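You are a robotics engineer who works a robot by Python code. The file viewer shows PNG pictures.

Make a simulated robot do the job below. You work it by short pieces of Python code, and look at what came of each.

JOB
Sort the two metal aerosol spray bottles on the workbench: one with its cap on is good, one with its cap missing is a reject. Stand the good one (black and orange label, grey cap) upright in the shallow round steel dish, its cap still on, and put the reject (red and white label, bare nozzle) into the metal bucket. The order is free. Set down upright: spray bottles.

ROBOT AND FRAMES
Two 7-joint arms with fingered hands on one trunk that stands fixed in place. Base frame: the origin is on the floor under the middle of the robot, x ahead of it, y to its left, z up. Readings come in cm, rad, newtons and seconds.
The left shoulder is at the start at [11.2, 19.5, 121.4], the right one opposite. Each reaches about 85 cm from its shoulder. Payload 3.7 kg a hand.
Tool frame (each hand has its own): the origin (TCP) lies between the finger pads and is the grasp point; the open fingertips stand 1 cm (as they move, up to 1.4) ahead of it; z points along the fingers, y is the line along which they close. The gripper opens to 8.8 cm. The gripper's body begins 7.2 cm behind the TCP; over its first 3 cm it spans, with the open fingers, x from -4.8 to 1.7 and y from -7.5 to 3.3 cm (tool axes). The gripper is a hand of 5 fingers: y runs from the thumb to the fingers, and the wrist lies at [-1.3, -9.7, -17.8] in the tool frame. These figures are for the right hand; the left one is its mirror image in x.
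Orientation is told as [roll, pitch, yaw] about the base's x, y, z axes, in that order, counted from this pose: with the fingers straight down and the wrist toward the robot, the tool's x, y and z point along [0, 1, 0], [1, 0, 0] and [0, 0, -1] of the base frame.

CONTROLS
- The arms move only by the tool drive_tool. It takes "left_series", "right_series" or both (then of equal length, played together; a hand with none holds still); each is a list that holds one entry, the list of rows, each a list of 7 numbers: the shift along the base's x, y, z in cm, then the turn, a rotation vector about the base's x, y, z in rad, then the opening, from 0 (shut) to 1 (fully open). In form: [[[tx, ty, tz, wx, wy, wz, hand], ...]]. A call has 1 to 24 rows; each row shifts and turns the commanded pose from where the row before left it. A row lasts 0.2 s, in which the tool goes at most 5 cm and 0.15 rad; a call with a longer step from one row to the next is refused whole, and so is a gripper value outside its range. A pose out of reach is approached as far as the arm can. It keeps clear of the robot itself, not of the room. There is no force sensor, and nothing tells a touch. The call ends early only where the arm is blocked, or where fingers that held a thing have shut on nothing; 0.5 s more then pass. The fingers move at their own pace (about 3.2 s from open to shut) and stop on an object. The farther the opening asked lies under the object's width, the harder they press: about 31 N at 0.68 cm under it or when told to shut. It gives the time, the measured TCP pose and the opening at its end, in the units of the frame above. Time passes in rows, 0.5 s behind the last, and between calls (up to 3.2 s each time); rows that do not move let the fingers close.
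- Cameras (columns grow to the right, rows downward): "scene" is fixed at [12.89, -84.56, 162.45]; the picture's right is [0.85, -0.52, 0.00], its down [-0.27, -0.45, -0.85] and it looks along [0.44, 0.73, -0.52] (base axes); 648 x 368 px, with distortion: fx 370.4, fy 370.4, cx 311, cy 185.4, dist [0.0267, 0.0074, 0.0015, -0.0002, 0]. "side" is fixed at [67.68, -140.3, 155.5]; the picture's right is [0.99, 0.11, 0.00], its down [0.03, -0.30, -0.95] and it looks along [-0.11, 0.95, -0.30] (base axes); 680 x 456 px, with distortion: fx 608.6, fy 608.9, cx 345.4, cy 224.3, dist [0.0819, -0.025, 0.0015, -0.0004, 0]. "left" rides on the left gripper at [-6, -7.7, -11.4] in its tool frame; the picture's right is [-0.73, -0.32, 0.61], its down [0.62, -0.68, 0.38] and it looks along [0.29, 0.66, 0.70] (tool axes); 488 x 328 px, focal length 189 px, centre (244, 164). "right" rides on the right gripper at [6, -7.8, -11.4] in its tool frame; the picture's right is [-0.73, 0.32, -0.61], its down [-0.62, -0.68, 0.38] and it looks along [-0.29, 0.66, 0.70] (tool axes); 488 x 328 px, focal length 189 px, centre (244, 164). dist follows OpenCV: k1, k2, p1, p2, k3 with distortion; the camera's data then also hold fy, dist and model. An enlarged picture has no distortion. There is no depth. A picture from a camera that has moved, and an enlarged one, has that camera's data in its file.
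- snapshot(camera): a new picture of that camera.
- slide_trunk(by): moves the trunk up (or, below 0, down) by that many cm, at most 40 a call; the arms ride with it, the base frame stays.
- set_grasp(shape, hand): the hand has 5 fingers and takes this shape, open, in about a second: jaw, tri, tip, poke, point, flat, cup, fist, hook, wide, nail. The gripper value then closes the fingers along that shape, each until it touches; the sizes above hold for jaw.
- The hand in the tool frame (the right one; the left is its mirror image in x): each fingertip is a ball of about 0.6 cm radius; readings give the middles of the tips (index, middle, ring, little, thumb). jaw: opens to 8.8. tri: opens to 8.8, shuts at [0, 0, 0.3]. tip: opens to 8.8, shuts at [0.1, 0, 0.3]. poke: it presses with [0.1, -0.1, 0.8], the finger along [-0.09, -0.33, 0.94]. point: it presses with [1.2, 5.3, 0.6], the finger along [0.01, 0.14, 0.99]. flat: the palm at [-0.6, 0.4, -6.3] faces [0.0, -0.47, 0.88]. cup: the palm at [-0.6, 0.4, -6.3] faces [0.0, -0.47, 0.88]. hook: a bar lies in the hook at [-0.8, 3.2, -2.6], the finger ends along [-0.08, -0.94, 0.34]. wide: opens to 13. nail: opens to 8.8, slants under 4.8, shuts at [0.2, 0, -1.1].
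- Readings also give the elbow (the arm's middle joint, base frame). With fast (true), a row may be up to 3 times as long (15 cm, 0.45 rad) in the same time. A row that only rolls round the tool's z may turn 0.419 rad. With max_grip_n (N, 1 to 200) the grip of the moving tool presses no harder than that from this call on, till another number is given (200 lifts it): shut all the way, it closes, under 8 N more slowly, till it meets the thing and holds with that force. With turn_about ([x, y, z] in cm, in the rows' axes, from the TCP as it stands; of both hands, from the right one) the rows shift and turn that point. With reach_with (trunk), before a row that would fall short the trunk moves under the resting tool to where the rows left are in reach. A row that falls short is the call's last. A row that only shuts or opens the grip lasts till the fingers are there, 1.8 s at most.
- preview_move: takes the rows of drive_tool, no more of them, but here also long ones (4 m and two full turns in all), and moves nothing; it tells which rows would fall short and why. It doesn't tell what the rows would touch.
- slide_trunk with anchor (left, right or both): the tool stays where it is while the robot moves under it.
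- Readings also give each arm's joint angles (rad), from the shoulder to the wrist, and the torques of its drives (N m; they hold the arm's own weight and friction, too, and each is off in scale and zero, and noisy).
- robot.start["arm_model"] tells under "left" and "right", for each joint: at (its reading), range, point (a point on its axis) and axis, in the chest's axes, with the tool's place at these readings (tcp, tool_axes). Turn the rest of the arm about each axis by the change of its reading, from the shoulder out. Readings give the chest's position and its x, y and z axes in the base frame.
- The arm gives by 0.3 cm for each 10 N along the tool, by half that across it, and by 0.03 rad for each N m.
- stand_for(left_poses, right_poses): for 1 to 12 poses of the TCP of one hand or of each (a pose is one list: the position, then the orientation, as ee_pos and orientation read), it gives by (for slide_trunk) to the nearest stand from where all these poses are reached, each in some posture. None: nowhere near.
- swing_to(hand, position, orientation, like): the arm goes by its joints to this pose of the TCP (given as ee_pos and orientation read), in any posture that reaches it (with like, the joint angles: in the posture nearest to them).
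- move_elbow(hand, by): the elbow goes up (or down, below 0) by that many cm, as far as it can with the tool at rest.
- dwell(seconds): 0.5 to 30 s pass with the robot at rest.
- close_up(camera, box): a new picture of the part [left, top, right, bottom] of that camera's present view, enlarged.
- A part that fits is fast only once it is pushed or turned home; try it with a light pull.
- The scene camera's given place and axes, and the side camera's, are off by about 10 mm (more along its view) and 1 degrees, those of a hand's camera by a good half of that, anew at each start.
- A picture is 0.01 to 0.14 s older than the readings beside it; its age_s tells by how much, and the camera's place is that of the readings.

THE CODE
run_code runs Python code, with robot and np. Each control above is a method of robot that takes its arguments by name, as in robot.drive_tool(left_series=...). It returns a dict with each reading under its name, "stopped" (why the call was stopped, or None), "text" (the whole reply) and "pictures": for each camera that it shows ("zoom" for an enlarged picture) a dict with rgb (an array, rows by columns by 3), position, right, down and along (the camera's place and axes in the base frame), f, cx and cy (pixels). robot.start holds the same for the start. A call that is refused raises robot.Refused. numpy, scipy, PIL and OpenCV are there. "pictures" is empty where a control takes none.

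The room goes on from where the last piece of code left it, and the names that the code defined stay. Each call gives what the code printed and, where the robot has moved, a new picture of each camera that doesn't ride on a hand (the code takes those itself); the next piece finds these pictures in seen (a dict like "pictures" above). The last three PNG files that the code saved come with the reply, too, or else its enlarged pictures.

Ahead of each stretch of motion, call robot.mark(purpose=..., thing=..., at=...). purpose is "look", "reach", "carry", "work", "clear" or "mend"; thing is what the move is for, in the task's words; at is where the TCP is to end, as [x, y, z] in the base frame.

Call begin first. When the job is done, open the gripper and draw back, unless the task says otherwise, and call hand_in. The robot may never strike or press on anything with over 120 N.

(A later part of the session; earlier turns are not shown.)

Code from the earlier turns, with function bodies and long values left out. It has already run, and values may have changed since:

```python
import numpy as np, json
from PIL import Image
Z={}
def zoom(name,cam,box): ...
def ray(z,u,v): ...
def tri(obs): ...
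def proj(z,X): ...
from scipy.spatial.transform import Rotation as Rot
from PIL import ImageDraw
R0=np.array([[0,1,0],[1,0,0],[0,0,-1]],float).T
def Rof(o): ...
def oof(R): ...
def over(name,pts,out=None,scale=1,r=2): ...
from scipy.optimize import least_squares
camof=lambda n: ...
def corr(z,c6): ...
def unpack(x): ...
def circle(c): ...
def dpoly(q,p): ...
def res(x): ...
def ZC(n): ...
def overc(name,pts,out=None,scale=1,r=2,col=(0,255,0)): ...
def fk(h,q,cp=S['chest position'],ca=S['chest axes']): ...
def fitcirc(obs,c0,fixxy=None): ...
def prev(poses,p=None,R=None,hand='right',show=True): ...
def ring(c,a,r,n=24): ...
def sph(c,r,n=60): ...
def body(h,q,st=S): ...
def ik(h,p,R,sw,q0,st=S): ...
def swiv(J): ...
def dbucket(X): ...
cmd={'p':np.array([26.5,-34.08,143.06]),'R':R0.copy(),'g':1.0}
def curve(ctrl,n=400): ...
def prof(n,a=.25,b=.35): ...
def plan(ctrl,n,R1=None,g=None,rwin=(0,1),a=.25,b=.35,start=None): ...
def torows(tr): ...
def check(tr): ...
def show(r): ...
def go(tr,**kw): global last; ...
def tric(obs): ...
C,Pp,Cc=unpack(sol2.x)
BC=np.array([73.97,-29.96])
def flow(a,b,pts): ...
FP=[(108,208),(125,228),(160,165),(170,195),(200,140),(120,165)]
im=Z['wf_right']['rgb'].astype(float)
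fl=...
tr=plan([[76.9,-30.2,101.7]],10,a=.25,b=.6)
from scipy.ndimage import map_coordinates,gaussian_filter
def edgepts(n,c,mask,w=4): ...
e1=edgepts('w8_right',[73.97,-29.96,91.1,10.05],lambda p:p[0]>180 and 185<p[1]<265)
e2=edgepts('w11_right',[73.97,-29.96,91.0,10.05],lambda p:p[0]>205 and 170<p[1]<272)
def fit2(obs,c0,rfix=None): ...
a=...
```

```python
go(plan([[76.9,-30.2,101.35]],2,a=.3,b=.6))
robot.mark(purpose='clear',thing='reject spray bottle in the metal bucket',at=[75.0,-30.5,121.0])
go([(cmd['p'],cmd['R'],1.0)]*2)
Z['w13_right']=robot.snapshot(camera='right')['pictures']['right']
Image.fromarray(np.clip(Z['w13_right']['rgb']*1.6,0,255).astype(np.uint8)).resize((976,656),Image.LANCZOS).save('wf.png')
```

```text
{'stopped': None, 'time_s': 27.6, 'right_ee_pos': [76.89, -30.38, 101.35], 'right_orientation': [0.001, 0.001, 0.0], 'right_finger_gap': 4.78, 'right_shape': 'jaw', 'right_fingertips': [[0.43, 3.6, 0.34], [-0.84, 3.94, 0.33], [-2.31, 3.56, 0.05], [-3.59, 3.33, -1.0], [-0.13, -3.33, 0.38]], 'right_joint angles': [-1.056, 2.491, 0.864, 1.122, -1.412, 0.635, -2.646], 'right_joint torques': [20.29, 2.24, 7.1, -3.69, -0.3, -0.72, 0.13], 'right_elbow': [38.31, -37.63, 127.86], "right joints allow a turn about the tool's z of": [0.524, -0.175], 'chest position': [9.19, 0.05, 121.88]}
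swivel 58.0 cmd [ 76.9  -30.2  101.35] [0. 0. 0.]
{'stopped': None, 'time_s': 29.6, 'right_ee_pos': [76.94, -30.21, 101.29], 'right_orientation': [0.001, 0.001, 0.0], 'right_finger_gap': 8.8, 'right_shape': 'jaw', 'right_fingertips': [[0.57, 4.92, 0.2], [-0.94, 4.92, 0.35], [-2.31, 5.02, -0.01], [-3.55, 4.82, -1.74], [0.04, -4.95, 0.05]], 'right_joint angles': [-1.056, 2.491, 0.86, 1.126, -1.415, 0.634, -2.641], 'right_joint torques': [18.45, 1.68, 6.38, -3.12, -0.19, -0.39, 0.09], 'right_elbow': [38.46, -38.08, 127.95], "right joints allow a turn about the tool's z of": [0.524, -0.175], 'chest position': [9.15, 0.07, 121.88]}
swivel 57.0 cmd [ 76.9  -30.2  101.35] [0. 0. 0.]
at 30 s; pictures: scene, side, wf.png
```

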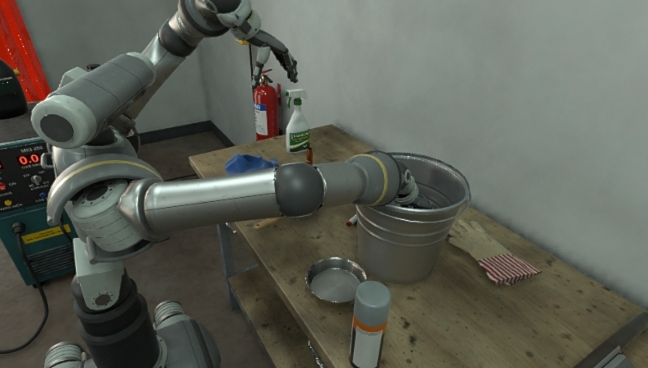

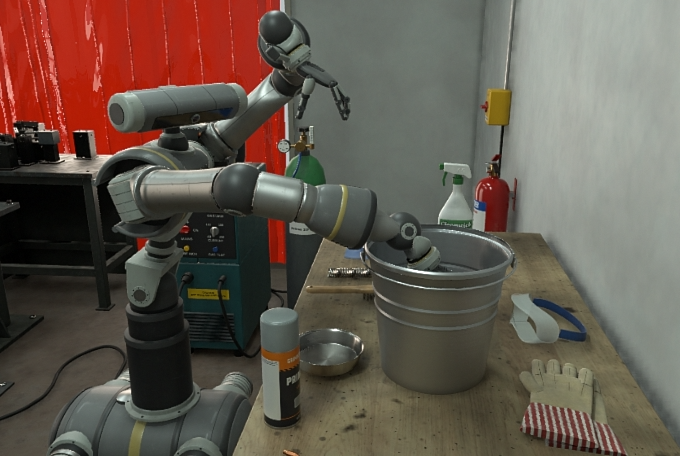

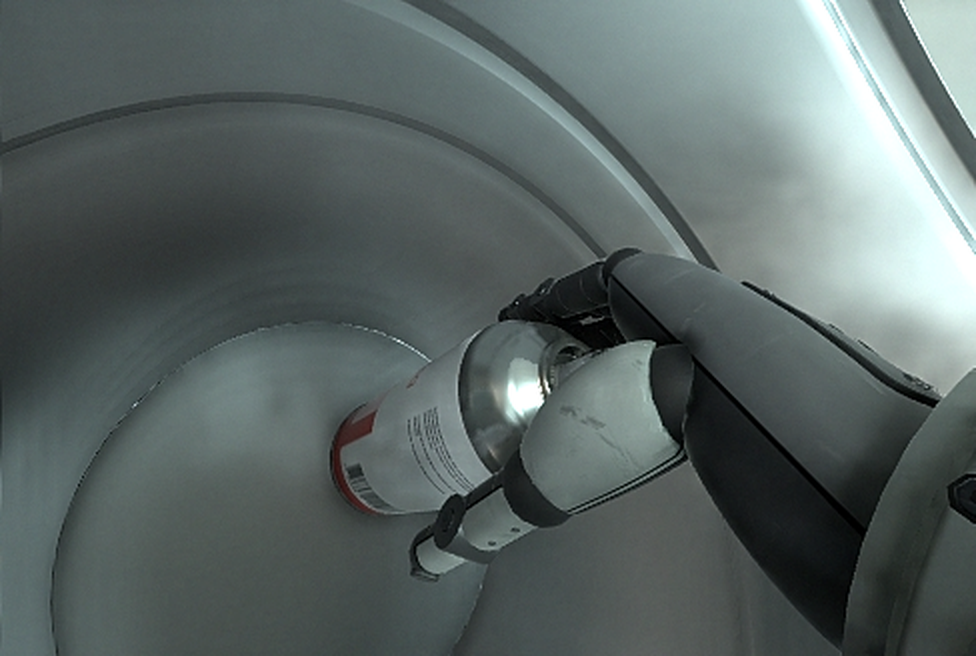

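```python
def Rside(phi):
    z=np.array([np.cos(phi),np.sin(phi),0]);x=np.array([0,0,1.]);return np.stack([x,np.cross(z,x),z],1)
G=np.array([47.29,-50.12]);D=np.array([52.7,-31.51])
for phi in (0,20,40,60):
    R=Rside(np.radians(phi))
    for nm,p in(('pick',[*G,101.5]),('place',[*D,102.7])):
        for sw in (50,70,90):
            best=None
            for q0 in ([-.7,2.2,.7,1.9,-1.5,1.,-1],[-.7,2.2,.7,1.9,0,1.,0],[-.7,2.2,.7,1.9,1.5,1.,1],[-.7,2.2,.7,1.9,-1.5,-1.,-1],[-.7,2.2,.7,1.9,1.5,-1.,-2]):
                q,e=ik('right',np.array(p),R,np.radians(sw),np.array(q0),last)
                if best is None or e<best[1]-1e-3: best=(q,e)
            print(phi,nm,sw,best[0].round(2),round(best[1],2))
def sidepath(phi):
    R=Rside(np.radians(phi));z=R[:,2];g=np.array([*G,101.5])+.5*z
    t1=plan([[76.9,-30.2,110],[76,-30.6,119],[72,-33,123],[64,-38.5,123.5]],10)
    t2=plan([[52,-47,123],g-7*z+[0,0,16],g-7*z],10,R1=R,start=t1[-1],rwin=(0,.85))
    d=np.array([*D,102.7])+.5*z
    return t1[2::3]+[t1[-1]]+t2+[(g,R,1),(g+[0,0,7],R,1),(d+[0,0,6],R,1),(d,R,1),(d-8*z,R,1)]
for phi in (0,20,30,40,60):
    print(phi);check(sidepath(phi))
```

```text
0 pick 50 [ 0.21  1.69 -0.91  2.18 -0.63 -1.46 -2.34] 0.0
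0 pick 70 [-1.    1.34  0.49  2.18  2.42  1.26  0.55] 0.0
0 pick 90 [-0.66  1.06  0.36  2.18  2.39  1.04  0.29] 0.0
0 place 50 [-1.15  2.23  0.49  2.32 -0.16 -2.01 -2.31] 0.74
0 place 70 [ 1.63  1.08 -2.21  2.32  2.76  2.01  0.53] 0.0
0 place 90 [ 0.94  1.16 -1.41  2.32  2.53  1.85  0.22] 0.0
20 pick 50 [ 1.1   1.78 -1.77  2.05 -1.06 -1.03 -2.12] 0.0
20 pick 70 [ 2.    1.94 -2.44  2.05 -1.11 -0.76 -2.3 ] 0.0
20 pick 90 [-0.78  0.97  0.57  2.05 -1.07 -0.48 -2.55] 0.0
20 place 50 [-1.05  2.01  0.34  2.33  2.54  1.65  0.74] 0.0
20 place 70 [ 1.41  1.37 -1.98  2.33 -0.7  -1.45 -2.66] 0.0
20 place 90 [ 0.14  1.26 -0.58  2.33  2.38  1.23  0.22] 0.0
40 pick 50 [ 1.22  1.79 -1.85  1.83 -1.66 -0.83 -1.58] 0.0
40 pick 70 [-1.13  1.2   0.75  1.83 -1.94 -0.55 -1.48] 0.0
40 pick 90 [-0.76  0.99  0.64  1.83 -2.53 -0.32 -1.06] 0.0
40 place 50 [-0.71  1.82  0.03  2.23 -0.99 -1.15 -2.26] 0.0
40 place 70 [-0.1   1.51 -0.41  2.23 -1.01 -0.87 -2.47] 0.0
40 place 90 [-0.36  1.21  0.03  2.23 -0.94 -0.6  -2.73] 0.0
60 pick 50 [ 1.17  1.71 -1.77  1.54 -2.23 -0.97 -1.05] 0.0
60 pick 70 [-0.97  1.29  0.64  1.54 -2.63 -0.8  -0.8 ] 0.0
60 pick 90 [-0.6   1.1   0.56  1.54  0.02  0.74  2.69] 0.0
60 place 50 [-0.49  1.78 -0.14  2.04 -1.52 -0.85 -1.8 ] 0.0
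60 place 70 [-0.62  1.49  0.2   2.04 -1.7  -0.54 -1.78] 0.0
60 place 90 [-0.39  1.21  0.17  2.04 -2.12 -0.25 -1.51] 0.0
0
max step 19.38 0.315 right hand would fall short: row 17, 18, 19 (row 17: joint 2, 5 at its end (1 is at the shoulder); short by 11.1 cm and 0.017 rad; another posture of the arm reaches the last pose; with reach_with the robot looks for a place from which the rows are in reach)
20
max step 19.38 0.287 every row is in reach
30
max step 19.38 0.274 every row is in reach
40
max step 19.38 0.263 every row is in reach
60
max step 19.38 0.246 every row is in reach
at 30 s; pictures: scene, side
```

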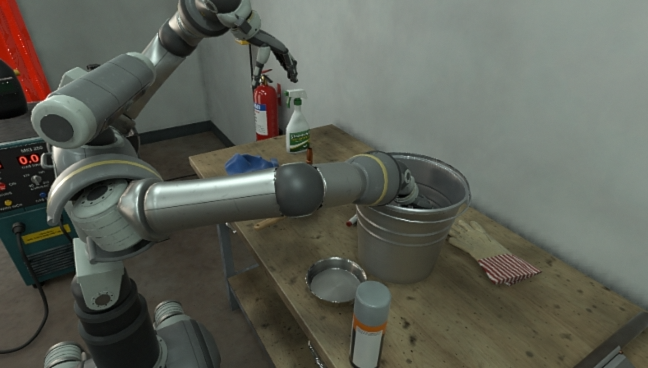

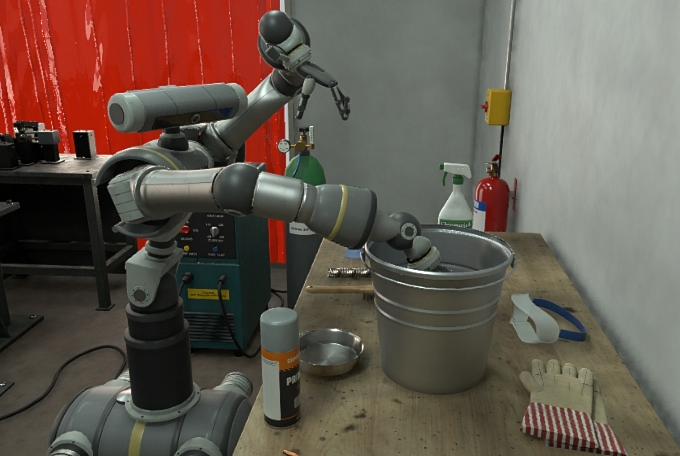

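```python
tr=plan([[76.9,-30.2,109],[76.9,-30.2,115],[74.5,-31.6,120.5]],10,a=.35,b=.3)
if check(tr):
    robot.mark(purpose='clear',thing='reject spray bottle in the metal bucket',at=[74.5,-31.6,120.5])
    go(tr)
    Z['w14_right']=robot.snapshot(camera='right')['pictures']['right']
    overc('w14_right',np.vstack([circle(Cc['bucketrim'])[::3],circle([77.1,-31.1,90.5,3.2])[::10],circle([77.1,-31.1,103.1,3.2])[::10]]),scale=2,r=1)
RS=Rside(np.radians(40));zs=RS[:,2]
handT=np.vstack([sph(c,.9,20) for c in ([.5,4.9,.2],[-.9,5,.3],[-2.3,5,0],[-3.6,4.8,-1.6],[0,-5,.1],[-.9,5.4,-3.5],[-3.9,3,-4.5],[0,-4.5,-2],[0,-3.7,-4.3],[-3.9,1.5,-6.5])]+[sph([-1.3,-5.5,-12.2],4),sph([-1.3,-9.7,-17.8],3.9),sph([6.5,-9,-12.7],2.2),sph([-2.5,-1,-9],2.3)])
def dcan(X,c,z0=90,z1=109.9,r=3.25):
    d=np.linalg.norm(X[:,:2]-c,axis=1)-r;h=np.maximum(X[:,2]-z1,z0-X[:,2]);return np.where((d>0)&(h>0),np.hypot(d,h),np.maximum(d,h)).min()
g0=np.array([*G,101.5]);pre=g0-5*zs+[0,0,.7]
trB=plan([[69,-35,124],[55,-46,123],g0-7.5*zs+[0,0,15],g0-7*zs+[0,0,5],pre],21,R1=RS,rwin=(0,.85),a=.15,b=.35)
for p,R,g in trB: X=p+handT@R.T;print(p.round(1),round(dbucket(X),1),round(dcan(X,G),1),X[:,2].min().round(1))
check(trB)
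```

```text
max step 2.56 0.0 every row is in reach
{'stopped': None, 'time_s': 32.1, 'right_ee_pos': [74.47, -31.72, 120.55], 'right_orientation': [0.001, 0.001, 0.0], 'right_finger_gap': 8.8, 'right_shape': 'jaw', 'right_fingertips': [[0.57, 4.92, 0.2], [-0.94, 4.92, 0.35], [-2.31, 5.02, -0.01], [-3.55, 4.82, -1.74], [0.04, -4.95, 0.05]], 'right_joint angles': [-0.764, 2.452, 0.974, 1.094, -1.286, 1.002, -2.81], 'right_joint torques': [17.27, 3.75, 6.28, -2.8, -0.25, -0.43, 0.1], 'right_elbow': [34.74, -38.86, 135.21], "right joints allow a turn about the tool's z of": [0.698, 0.0], 'chest position': [9.16, 0.07, 121.87]}
swivel 68.0 cmd [ 74.5 -31.6 120.5] [0. 0. 0.]
[ 73.9 -32.  120.8] 7.3 26.4 119.7
[ 72.3 -33.  121.7] 7.1 25.1 120.5
[ 70.  -34.6 122.5] 6.0 23.1 121.1
[ 67.5 -36.4 123. ] 5.5 20.9 121.5
[ 65.  -38.2 123.2] 5.8 18.7 121.5
[ 62.5 -40.1 123.1] 6.1 16.5 121.4
[ 60.  -41.9 122.9] 6.9 14.5 121.1
[ 57.5 -43.8 122.4] 8.3 12.6 120.7
[ 55.1 -45.6 121.9] 10.4 11.0 120.1
[ 52.6 -47.4 121.1] 12.8 9.7 119.1
[ 50.2 -49.1 120.2] 15.3 8.6 117.7
[ 47.9 -50.7 119. ] 17.9 7.0 116.0
[ 45.7 -52.2 117.3] 20.4 5.5 113.9
[ 43.9 -53.4 115.1] 22.7 4.2 111.3
[ 42.7 -54.1 112.3] 24.4 3.8 107.8
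[ 42.3 -54.4 109.5] 25.6 4.0 104.2
[ 42.4 -54.3 107. ] 26.1 3.8 101.7
[ 42.7 -54.  104.9] 26.1 3.5 99.6
[ 43.1 -53.7 103.4] 25.8 3.1 98.1
[ 43.4 -53.4 102.5] 25.5 2.9 97.2
[ 43.5 -53.3 102.2] 25.4 2.8 96.9
max step 3.11 0.12 every row is in reach
at 32 s; pictures: scene, side, w14_right_o.png
```

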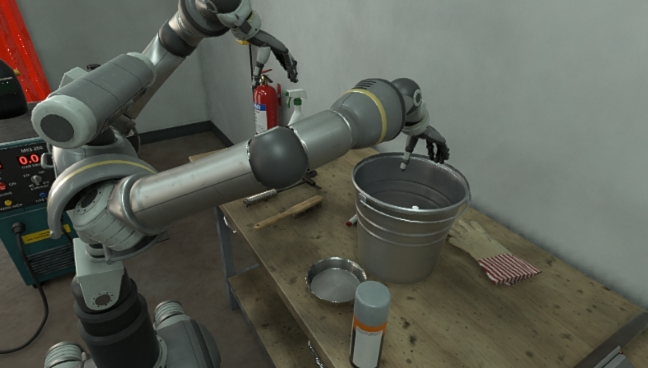

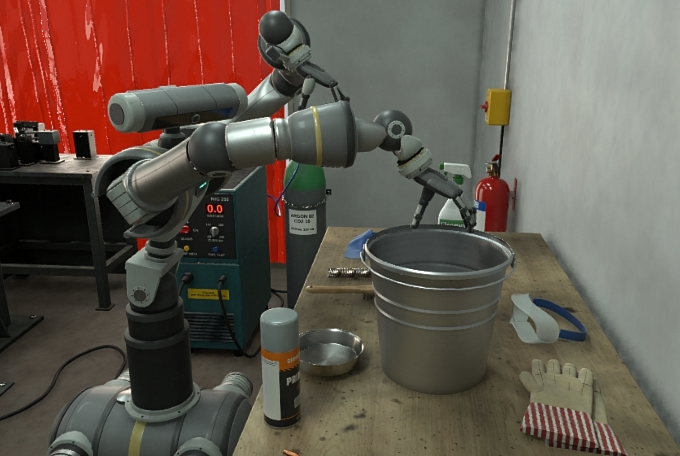

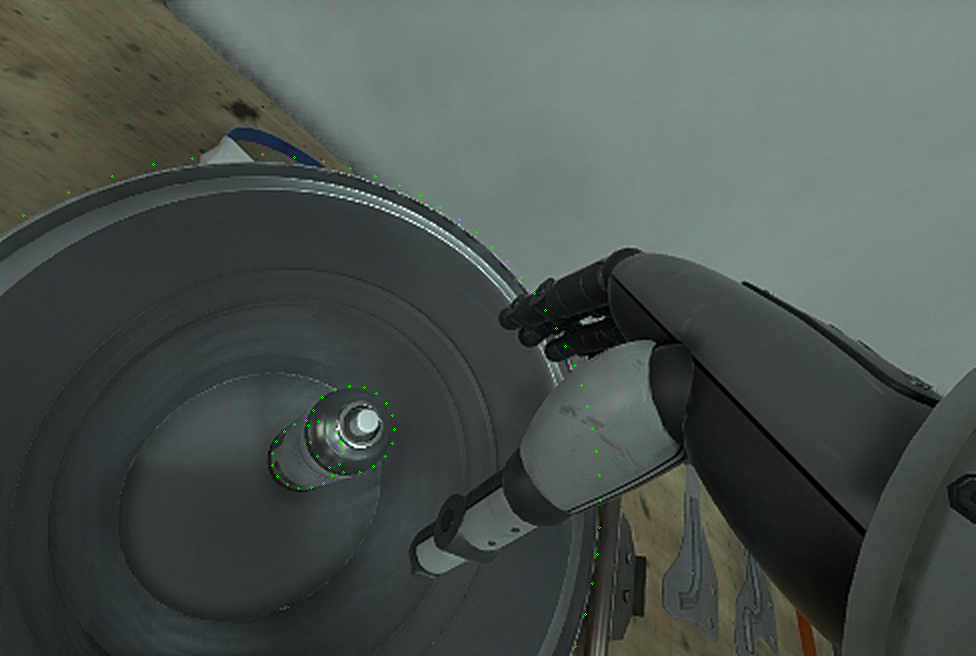

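```python
robot.mark(purpose='reach',thing='good spray bottle (black and orange label, grey cap)',at=[47.8,-49.7,101.5])
go(trB)
Z['v1_right']=robot.snapshot(camera='right')['pictures']['right']
def ZCt(n,Rt):
    c=C['right'];T=Rt@R0.T
    return corr(Z[n],np.concatenate([T@c[:3],T@c[3:]]))
def overt(n,Rt,pts,scale=2,r=1):
    im=Image.fromarray(Z[n]['rgb']); im=im.resize((int(im.width*scale),int(im.height*scale)),Image.LANCZOS); d=ImageDraw.Draw(im)
    for u,v in proj(ZCt(n,Rt),pts)*scale: d.ellipse([u-r,v-r,u+r,v+r],outline=(0,255,0))
    im.save(n+'_o.png')
tt=np.array(last['right_ee_pos'])+np.array(last['right_fingertips'])@Rof(last['right_orientation']).T
gp=np.vstack([circle(Cc['gseam'])[::8],circle(Cc['gbase'])[::8],circle(Cc['dishrim'])[::6],tt])
overt('v1_right',RS,gp)
zoom('v1_side','side',[150,280,390,440]);zoom('v1_scene','scene',[270,250,470,368]);overc('v1_side',gp,r=1);overc('v1_scene',gp,r=1)
```

```text
{'stopped': None, 'time_s': 36.7, 'right_ee_pos': [43.33, -53.48, 102.19], 'right_orientation': [1.568, -0.001, -0.868], 'right_finger_gap': 8.8, 'right_shape': 'jaw', 'right_fingertips': [[0.57, 4.92, 0.2], [-0.94, 4.92, 0.35], [-2.31, 5.02, -0.01], [-3.55, 4.82, -1.74], [0.04, -4.95, 0.05]], 'right_joint angles': [-0.202, 0.476, 0.949, 1.784, -1.237, 0.787, -2.735], 'right_joint torques': [-0.75, 11.36, 5.1, 5.85, 0.36, -0.27, 0.05], 'right_elbow': [1.16, -37.11, 94.36], "right joints allow a turn about the tool's z of": [2.967, -0.175], 'chest position': [9.12, 0.07, 121.92]}
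swivel 140.0 cmd [ 43.46  -53.334 102.2  ] [ 1.571  0.    -0.873]
v1_side (455, 680, 3) 1737.7 552.7 -155.2
v1_scene (372, 648, 3) 1179.8 137.4 -204.2
at 37 s; pictures: scene, side, v1_scene.png, v1_side_o.png, v1_scene_o.png
```

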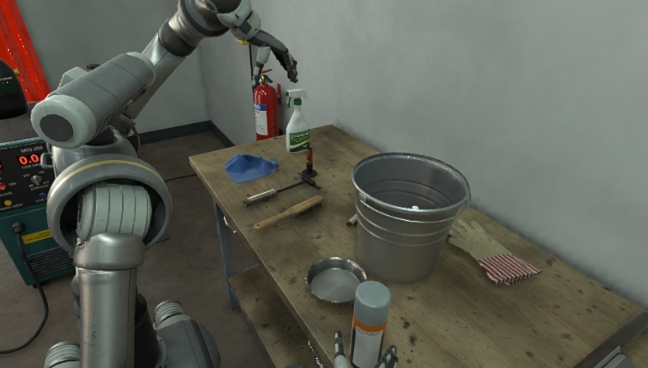

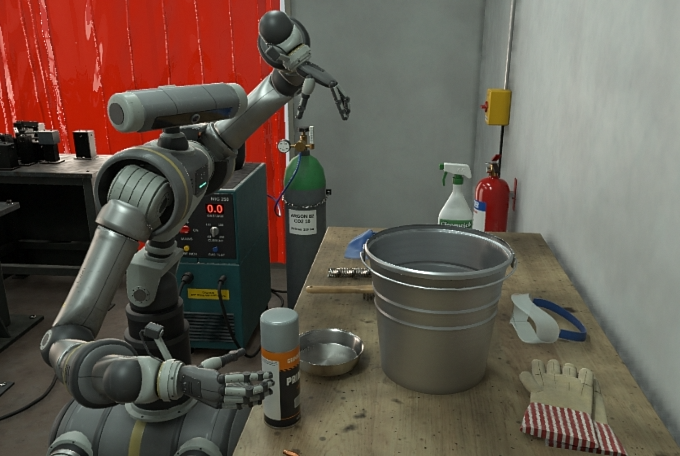

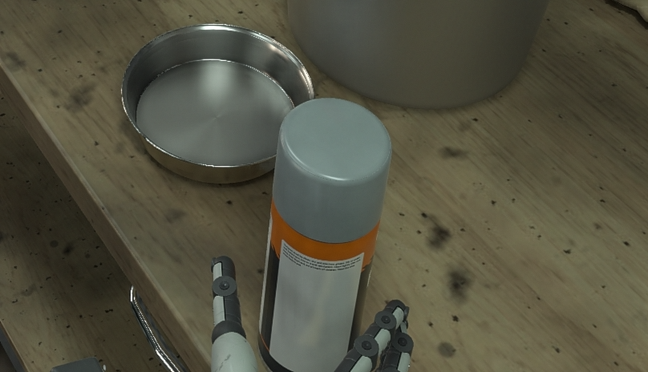

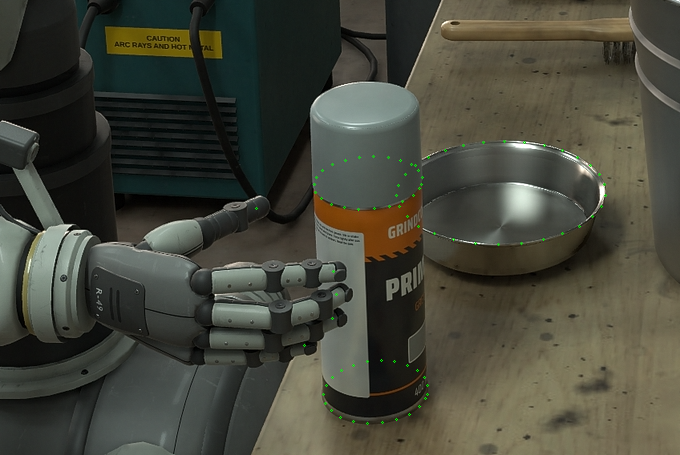

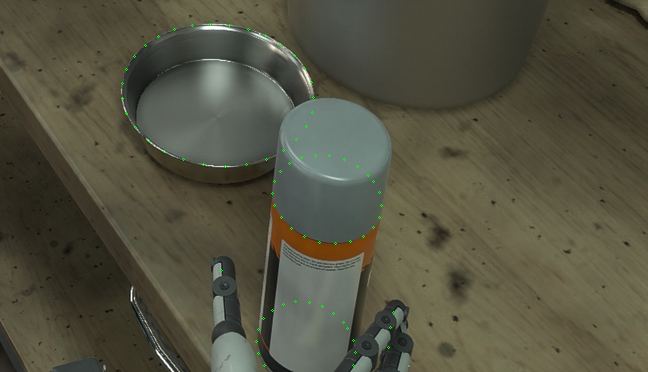

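View /workdir/runs/start0/v1_right_o.png

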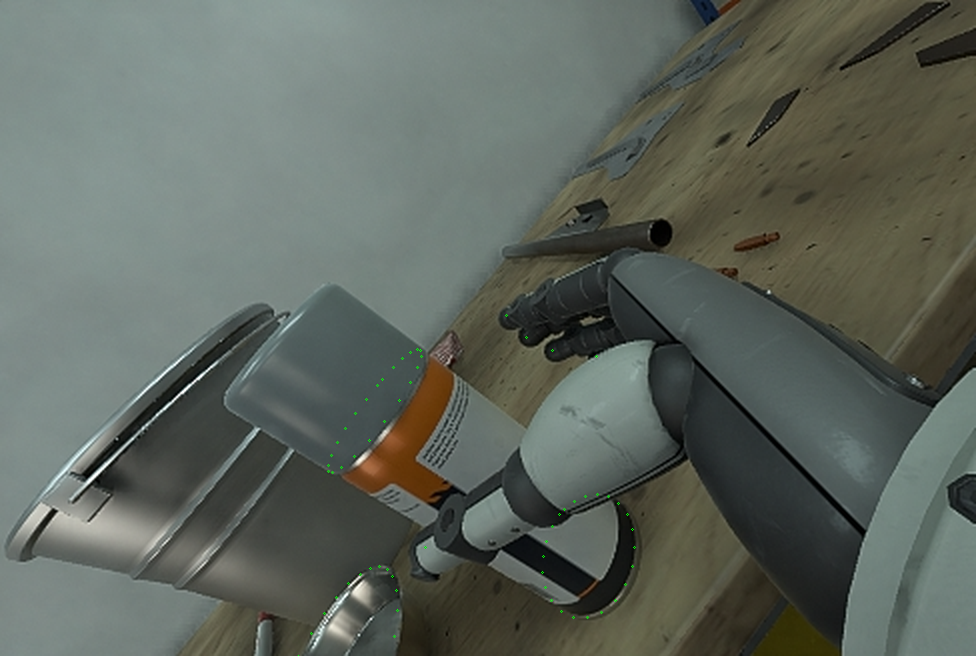

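```python
print(fk('right',last['right_joint angles'],last['chest position'],last['chest axes'])[0])
def onz(n,u,v,z):
    o,d=ray(ZC(n),u,v);return (o+d*(z-o[2])/d[2]).round(1)
print('table edge',onz('v1_side',256,450,90),onz('v1_side',441,3,90))
for phi in (40,50,60,70):
    R=Rside(np.radians(phi));z=R[:,2];g=g0+.8*zs;d=np.array([*D,102.7])+.8*z
    print(phi,'wrist',(d+R@[-1.3,-9.7,-17.8]).round(1))
    check([(g,RS,1),(g+[0,0,7],RS,1),(d+[0,0,6],R,1),(d,R,1),(d-7*z,R,1),(d-14*z+[0,0,8],R,1)])
```

```text
[ 43.4   -53.272 102.189]
table edge [ 41.3 -56.5  90. ] [41.  11.6 90. ]
40 wrist [ 33.4 -35.  101.4]
max step 19.38 0.0 every row is in reach
50 wrist [ 34.3 -38.3 101.4]
max step 19.45 0.175 every row is in reach
60 wrist [ 35.8 -41.4 101.4]
max step 19.5 0.349 every row is in reach
70 wrist [ 37.8 -44.2 101.4]
max step 19.52 0.524 every row is in reach
at 37 s; pictures: scene, side
```

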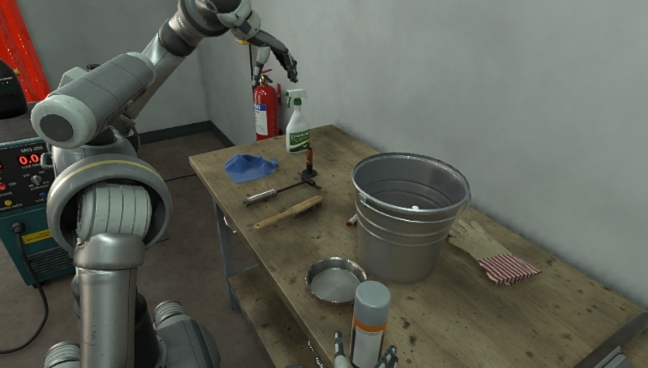

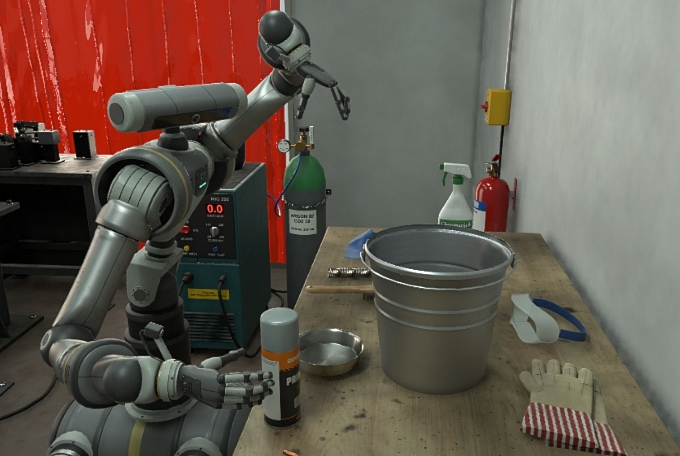

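```python
gg=np.array([*G,101.7])+.7*zs
tr=plan([gg],6,a=.35,b=.5);tr+=[(gg,RS,0.0)]*2
go(tr);grasp_g=last
zoom('v2_right','right',[100,110,400,312]);zoom('v2_side','side',[150,280,390,440]);zoom('v2_scene','scene',[270,250,470,368])
```

```text
{'stopped': None, 'time_s': 40.2, 'right_ee_pos': [47.74, -49.57, 101.75], 'right_orientation': [1.566, -0.003, -0.868], 'right_finger_gap': 4.96, 'right_shape': 'jaw', 'right_fingertips': [[0.48, 3.51, 0.25], [-0.86, 3.49, 0.33], [-2.28, 3.6, -0.01], [-3.62, 4.68, -1.56], [0.06, -3.47, 0.3]], 'right_joint angles': [-0.155, 0.478, 0.805, 1.843, -1.356, 0.654, -2.656], 'right_joint torques': [1.4, 10.06, 5.27, 5.59, 0.41, -0.36, 0.06], 'right_elbow': [3.01, -36.65, 94.01], "right joints allow a turn about the tool's z of": [2.443, -0.175], 'chest position': [9.12, 0.07, 121.92]}
swivel 141.0 cmd [ 47.826 -49.67  101.7  ] [ 1.571  0.    -0.873]
v2_right (328, 488, 3) 307.3 234.3 87.7
v2_side (455, 680, 3) 1737.7 552.7 -155.2
v2_scene (372, 648, 3) 1179.8 137.4 -204.2
at 40 s; pictures: scene, side, v2_right.png, v2_side.png, v2_scene.png
```

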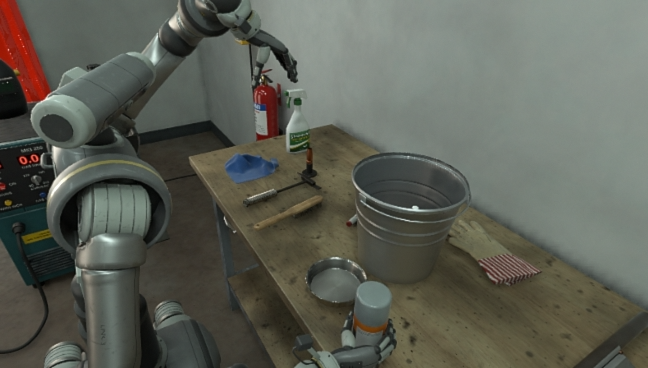

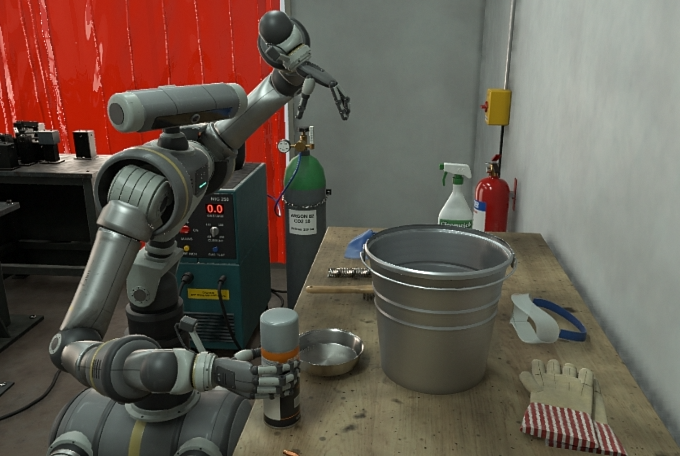

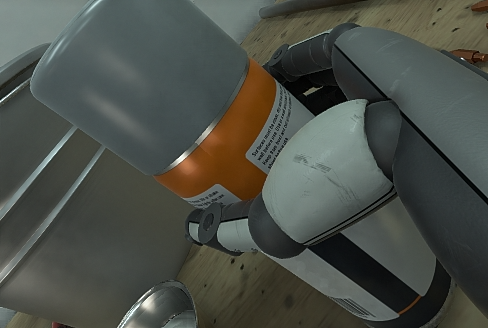

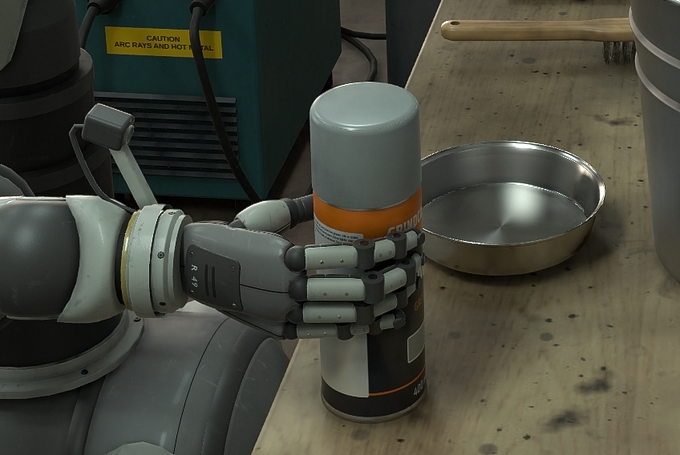

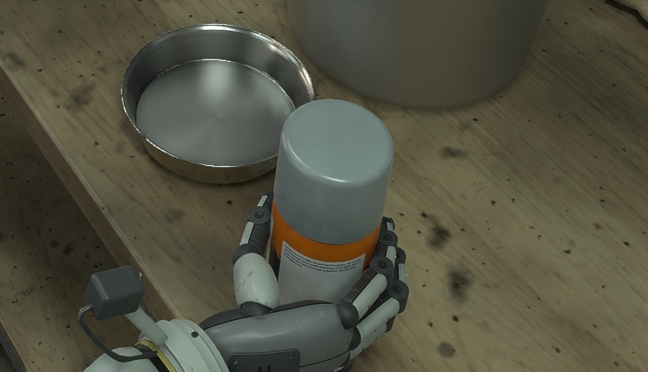

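```python
robot.mark(purpose='carry',thing='good spray bottle into the shallow round steel dish',at=[53.15,-30.97,102.9])
go(plan([gg+[0,0,2.5]],4,a=.5,b=.3))
zoom('v3_right','right',[100,110,400,312]);zoom('v3_side','side',[150,280,390,440]);zoom('v3_scene','scene',[270,250,470,368])
FG=[(255,160),(280,100),(215,190),(355,305),(400,312),(40,85)]
print(flow('v2_right','v3_right',FG))
```

```text
{'stopped': None, 'time_s': 41.4, 'right_ee_pos': [47.82, -49.58, 104.13], 'right_orientation': [1.568, 0.001, -0.868], 'right_finger_gap': 4.84, 'right_shape': 'jaw', 'right_fingertips': [[0.48, 3.51, 0.25], [-0.96, 3.57, 0.27], [-2.28, 3.6, -0.01], [-3.62, 4.68, -1.56], [0.02, -3.37, 0.26]], 'right_joint angles': [-0.182, 0.527, 0.82, 1.888, -1.393, 0.63, -2.55], 'right_joint torques': [1.98, 12.09, 6.56, 7.18, 0.73, -0.83, 0.11], 'right_elbow': [2.53, -38.17, 95.27], "right joints allow a turn about the tool's z of": [3.316, -0.175], 'chest position': [9.14, 0.04, 121.92]}
swivel 139.0 cmd [ 47.826 -49.67  104.2  ] [ 1.571  0.    -0.873]
v3_right (328, 488, 3) 307.3 234.3 87.7
v3_side (455, 680, 3) 1737.7 552.7 -155.2
v3_scene (372, 648, 3) 1179.8 137.4 -204.2
[[2.799999952316284, 1.5], [2.5999999046325684, 1.7999999523162842], [2.299999952316284, 0.8999999761581421], [-1.899999976158142, 0.0], [-2.0999999046325684, 0.4000000059604645], [-58.599998474121094, -1.0]]
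at 41 s; pictures: scene, side, v3_right.png, v3_side.png, v3_scene.png
```

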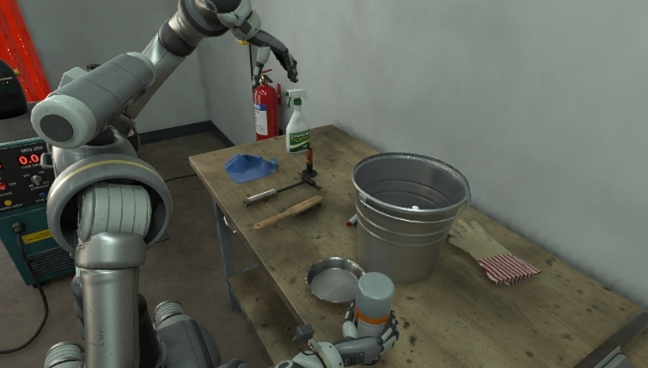

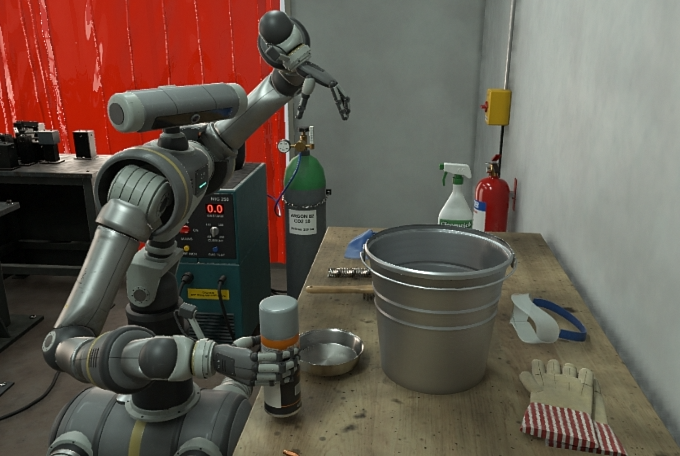

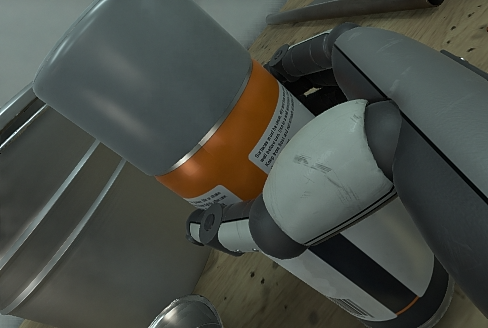

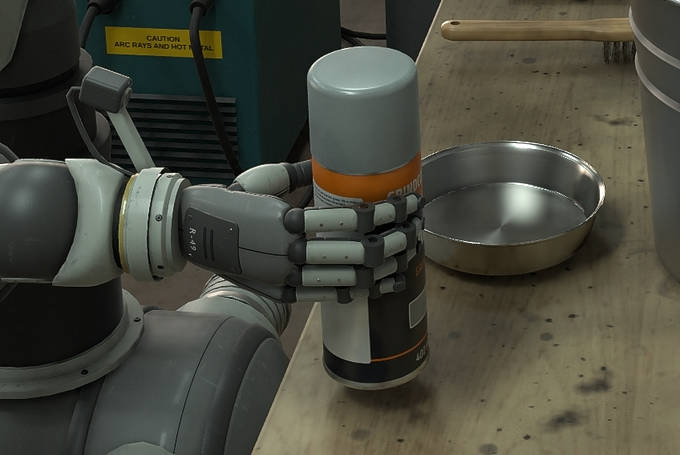

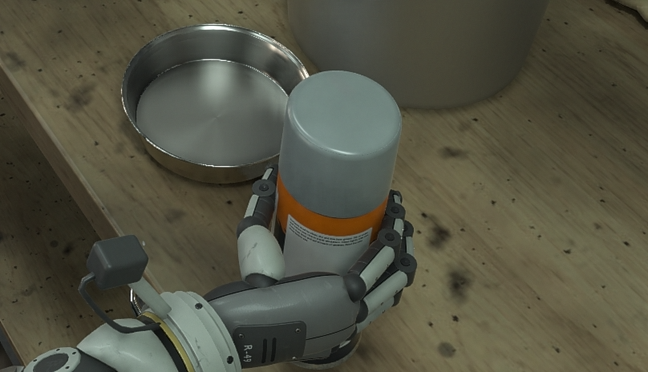

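```python
RD=Rside(np.radians(60));zd=RD[:,2]
dd=np.array([*D,102.9])+.7*zd
tr=plan([gg+[0.2,0.7,6],gg+[1.5,5,7.3],dd+[-1,-3.5,6.2],dd+[0,0,5.2],dd+[0,0,1.6]],15,R1=RD,rwin=(.05,.85),a=.25,b=.35)
gT=ring(np.array([-11.7,0,-.7]),np.array([1.,0,0]),3.25)
def ddish(X): return np.hypot(np.linalg.norm(X[:,:2]-D,axis=1)-7.35,np.maximum(X[:,2]-94.2,0)).min()
print([(round(ddish(p+gT@R.T),1),round(dbucket(p+handT@R.T),1)) for p,R,g in tr])
if check(tr) and min(ddish(p+gT@R.T) for p,R,g in tr)>2:
    go(tr)
    zoom('v4_right','right',[100,110,400,312]);zoom('v4_side','side',[220,245,420,385]);zoom('v4_scene','scene',[250,200,440,312])
    print(flow('v3_right','v4_right',FG))
```

```text
[(np.float64(8.7), np.float64(19.4)), (np.float64(8.3), np.float64(18.9)), (np.float64(7.4), np.float64(17.7)), (np.float64(5.9), np.float64(15.8)), (np.float64(4.4), np.float64(13.9)), (np.float64(3.3), np.float64(12.1)), (np.float64(3.1), np.float64(10.3)), (np.float64(3.1), np.float64(8.6)), (np.float64(3.0), np.float64(7.0)), (np.float64(2.9), np.float64(5.6)), (np.float64(3.3), np.float64(4.4)), (np.float64(3.8), np.float64(3.8)), (np.float64(4.0), np.float64(3.8)), (np.float64(4.1), np.float64(3.8)), (np.float64(4.1), np.float64(3.9))]
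max step 2.08 0.037 every row is in reach
{'stopped': None, 'time_s': 44.9, 'right_ee_pos': [53.12, -30.95, 104.51], 'right_orientation': [1.574, 0.004, -0.528], 'right_finger_gap': 4.79, 'right_shape': 'jaw', 'right_fingertips': [[0.53, 3.48, 0.27], [-0.98, 3.51, 0.3], [-2.4, 3.65, 0.02], [-3.62, 4.68, -1.56], [-0.01, -3.43, 0.16]], 'right_joint angles': [-0.082, 0.595, 0.403, 2.077, -1.532, 0.531, -2.4], 'right_joint torques': [5.15, 9.7, 6.31, 7.24, 0.5, -0.96, 0.18], 'right_elbow': [5.92, -38.87, 94.79], "right joints allow a turn about the tool's z of": [6.283, -0.349], 'chest position': [9.15, 0.05, 121.91]}
swivel 136.0 cmd [ 53.05  -30.904 104.5  ] [ 1.571  0.    -0.524]
v4_right (328, 488, 3) 307.3 234.3 87.7
v4_side (455, 680, 3) 1994.9 422.5 -67.6
v4_scene (372, 648, 3) 1236.2 211.1 -48.5
[[3.0, 1.899999976158142], [1.399999976158142, 1.100000023841858], [3.5, 2.5999999046325684], [3.299999952316284, -2.799999952316284], [1.899999976158142, -4.400000095367432], [38.400001525878906, 150.89999389648438]]
at 45 s; pictures: scene, side, v4_right.png, v4_side.png, v4_scene.png
```

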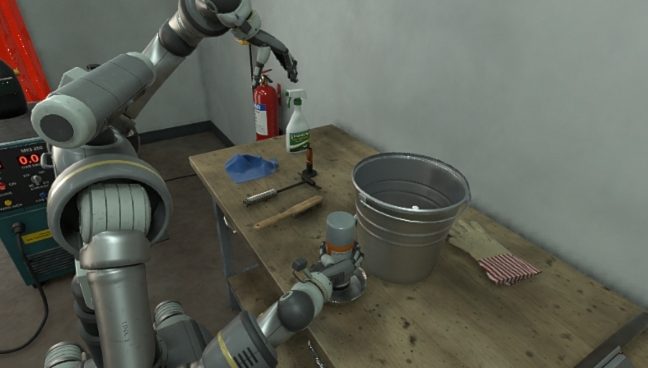

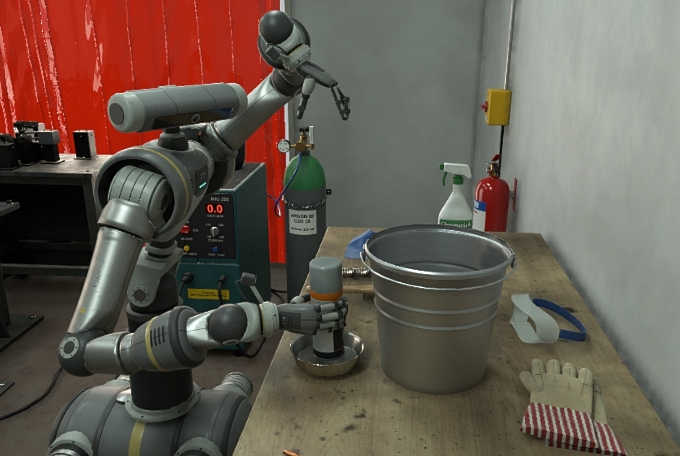

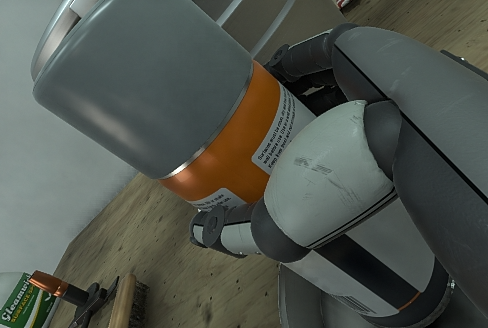

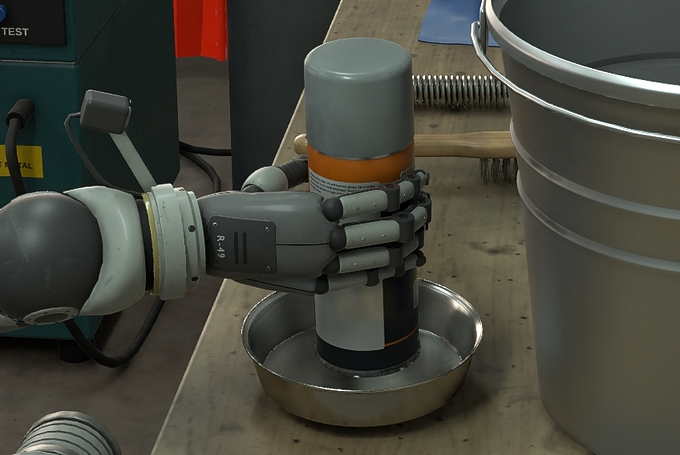

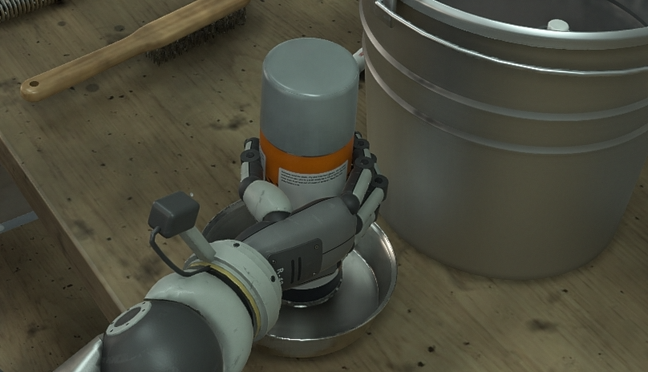

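```python
def fitcan(base,seam,cap,x0):
    def r(x):
        Rr=Rot.from_rotvec([x[3],x[4],0]).as_matrix();out=[]
        for obs,h in((base,0),(seam,14.6)):
            cc=x[:3]+circle([0,0,h,3.23])@Rr.T
            out+=[dpoly(proj(ZC(n),cc),np.array([u,v])) for n,u,v in obs]
        for n,u,v in cap: out+=list(proj(ZC(n),x[:3]+Rr@[0,0,19.76])-[u,v])
        return np.array(out)
    s=least_squares(r,x0);return s.x,np.abs(s.fun).max()
x,e=fitcan([('v4_side',u,v) for u,v in[(317,352),(335,372),(368,379),(400,372),(420,352)]]+[('v4_scene',u,v) for u,v in[(341,280),(330,299),(305,307),(285,303)]],
[('v4_side',u,v) for u,v in[(307,141),(330,156),(360,160),(390,155),(413,140)]]+[('v4_scene',u,v) for u,v in[(261,130),(280,150),(307,157),(335,152),(354,133)]],
[('v4_side',357,57),('v4_scene',310,66)],[52.7,-31.5,92.8,0,0])
print(x,np.degrees(x[3:]),e)
```

```text
[ 53.047 -31.594  92.715   0.016  -0.023] [ 0.902 -1.293] 1.5427215105382728
at 45 s; pictures: none, as the robot has not moved
```

```python
RL=Rot.from_rotvec([-.016,.023,0]).as_matrix()@RD
go(plan([cmd['p']+[-.05,.2,-1.6]],5,R1=RL,a=.25,b=.65))
zoom('v5_right','right',[100,110,400,312]);zoom('v5_side','side',[220,245,420,385])
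print(flow('v4_right','v5_right',FG))
```

```text
{'stopped': None, 'time_s': 46.2, 'right_ee_pos': [52.95, -30.69, 103.05], 'right_orientation': [1.544, 0.008, -0.52], 'right_finger_gap': 4.79, 'right_shape': 'jaw', 'right_fingertips': [[0.64, 3.36, 0.28], [-0.83, 3.56, 0.26], [-2.26, 3.58, -0.02], [-3.62, 4.68, -1.56], [0.1, -3.36, 0.23]], 'right_joint angles': [-0.091, 0.59, 0.389, 2.059, -1.527, 0.539, -2.44], 'right_joint torques': [1.72, 7.95, 4.77, 4.61, 0.11, -0.11, 0.08], 'right_elbow': [5.91, -39.03, 94.92], "right joints allow a turn about the tool's z of": [6.283, -0.175], 'chest position': [9.1, 0.05, 121.89]}
swivel 136.0 cmd [ 53.    -30.704 102.9  ] [ 1.545  0.012 -0.524]
v5_right (328, 488, 3) 307.3 234.3 87.7
v5_side (455, 680, 3) 1994.9 422.5 -67.6
[[-3.5999999046325684, -2.4000000953674316], [-2.700000047683716, -1.7000000476837158], [-4.0, -2.5], [-2.9000000953674316, 1.0], [-3.9000000953674316, 1.2999999523162842], [-3.5999999046325684, -8.100000381469727]]
at 46 s; pictures: scene, side, v5_right.png, v5_side.png
```

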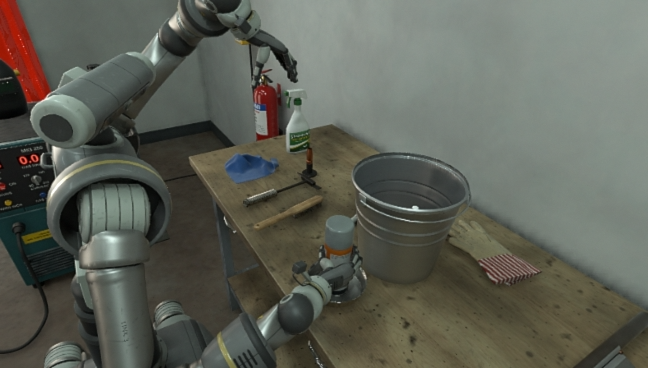

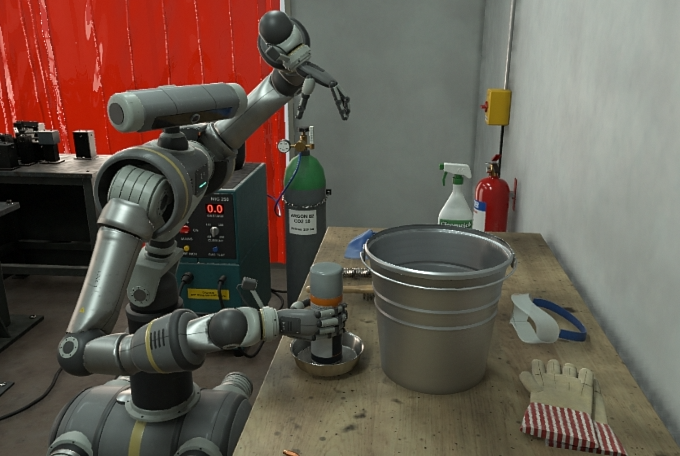

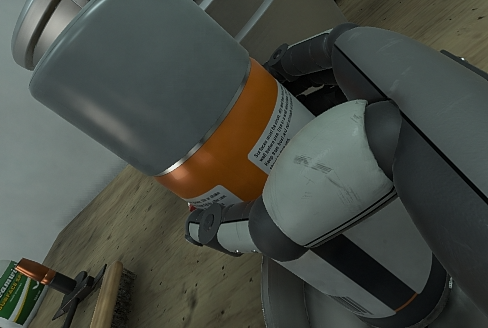

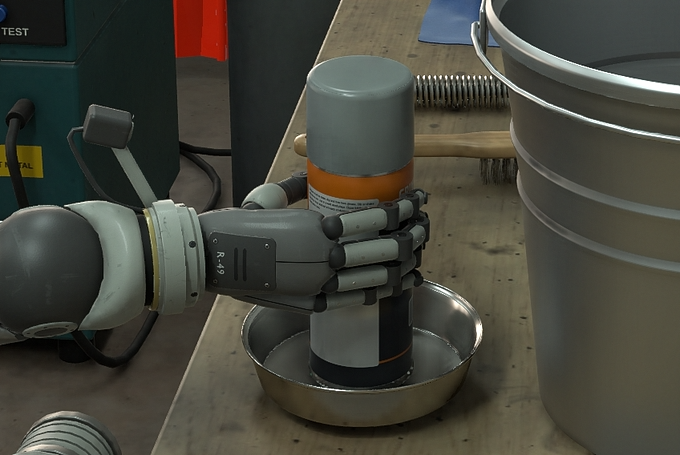

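```python
p=cmd['p'].copy();end=p-17*zd+[0,0,6]
robot.mark(purpose='clear',thing='good spray bottle in the steel dish',at=[float(v) for v in end.round(1)])
op=[(p,RL,1.0)]*2
tr=op+plan([p-6*zd+[0,0,.3],p-11*zd+[0,0,1.5],end],11,start=op[-1],a=.45,b=.35)
if check(tr):
    go(tr)
    zoom('e_side','side',[220,215,540,430]);zoom('e_scene','scene',[250,140,540,312]);zoom('e_left','left',[240,10,488,220])
```

```text
max step 2.35 0.0 every row is in reach
{'stopped': None, 'time_s': 51.7, 'right_ee_pos': [44.45, -45.51, 108.95], 'right_orientation': [1.545, 0.015, -0.521], 'right_finger_gap': 8.14, 'right_shape': 'jaw', 'right_fingertips': [[0.46, 4.92, 0.19], [-0.9, 5.05, 0.44], [-2.31, 5.03, -0.04], [-3.59, 4.7, -1.54], [0.0, -5.02, 0.1]], 'right_joint angles': [-0.237, 0.654, 0.911, 1.897, -1.108, 0.937, -2.609], 'right_joint torques': [0.66, 11.6, 6.06, 4.51, 0.53, -0.24, -0.02], 'right_elbow': [1.95, -41.39, 98.24], "right joints allow a turn about the tool's z of": [2.967, -0.349], 'chest position': [9.12, 0.04, 121.88]}
swivel 135.0 cmd [ 44.5   -45.426 108.9  ] [ 1.545  0.012 -0.524]
e_side (455, 680, 3) 1301.1 267.0 20.1
e_scene (372, 648, 3) 804.6 144.1 98.5
e_left (328, 488, 3) 295.6 106.9 240.5
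at 52 s; pictures: scene, side, e_side.png, e_scene.png, e_left.png
```

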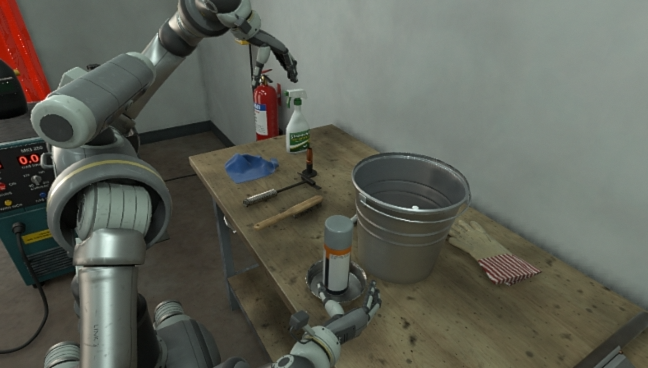

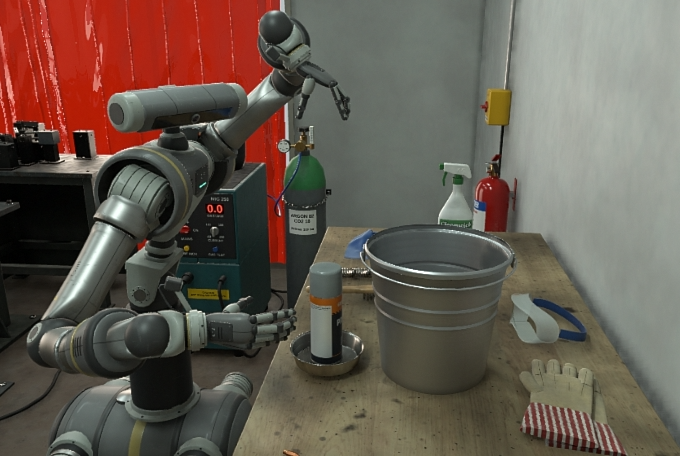

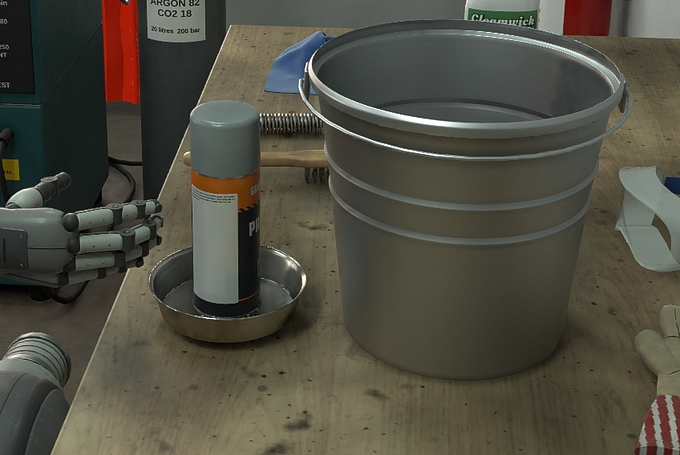

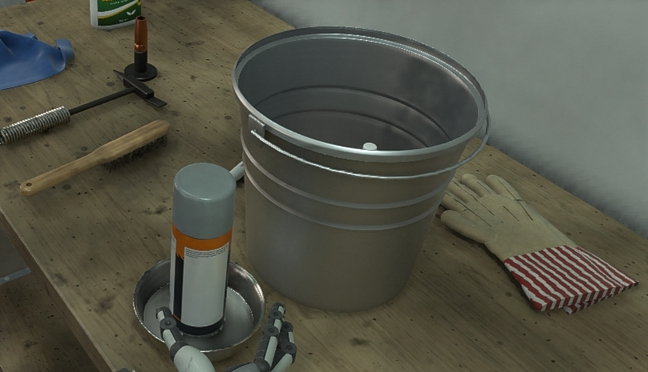

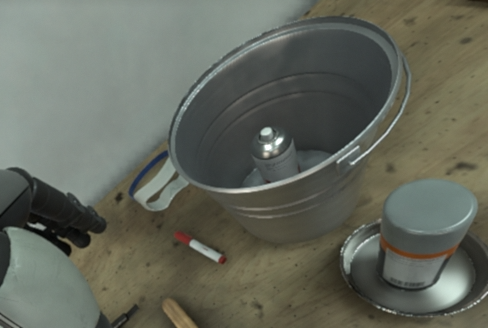

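Request:
hand_in()

```text
Handed in.
```

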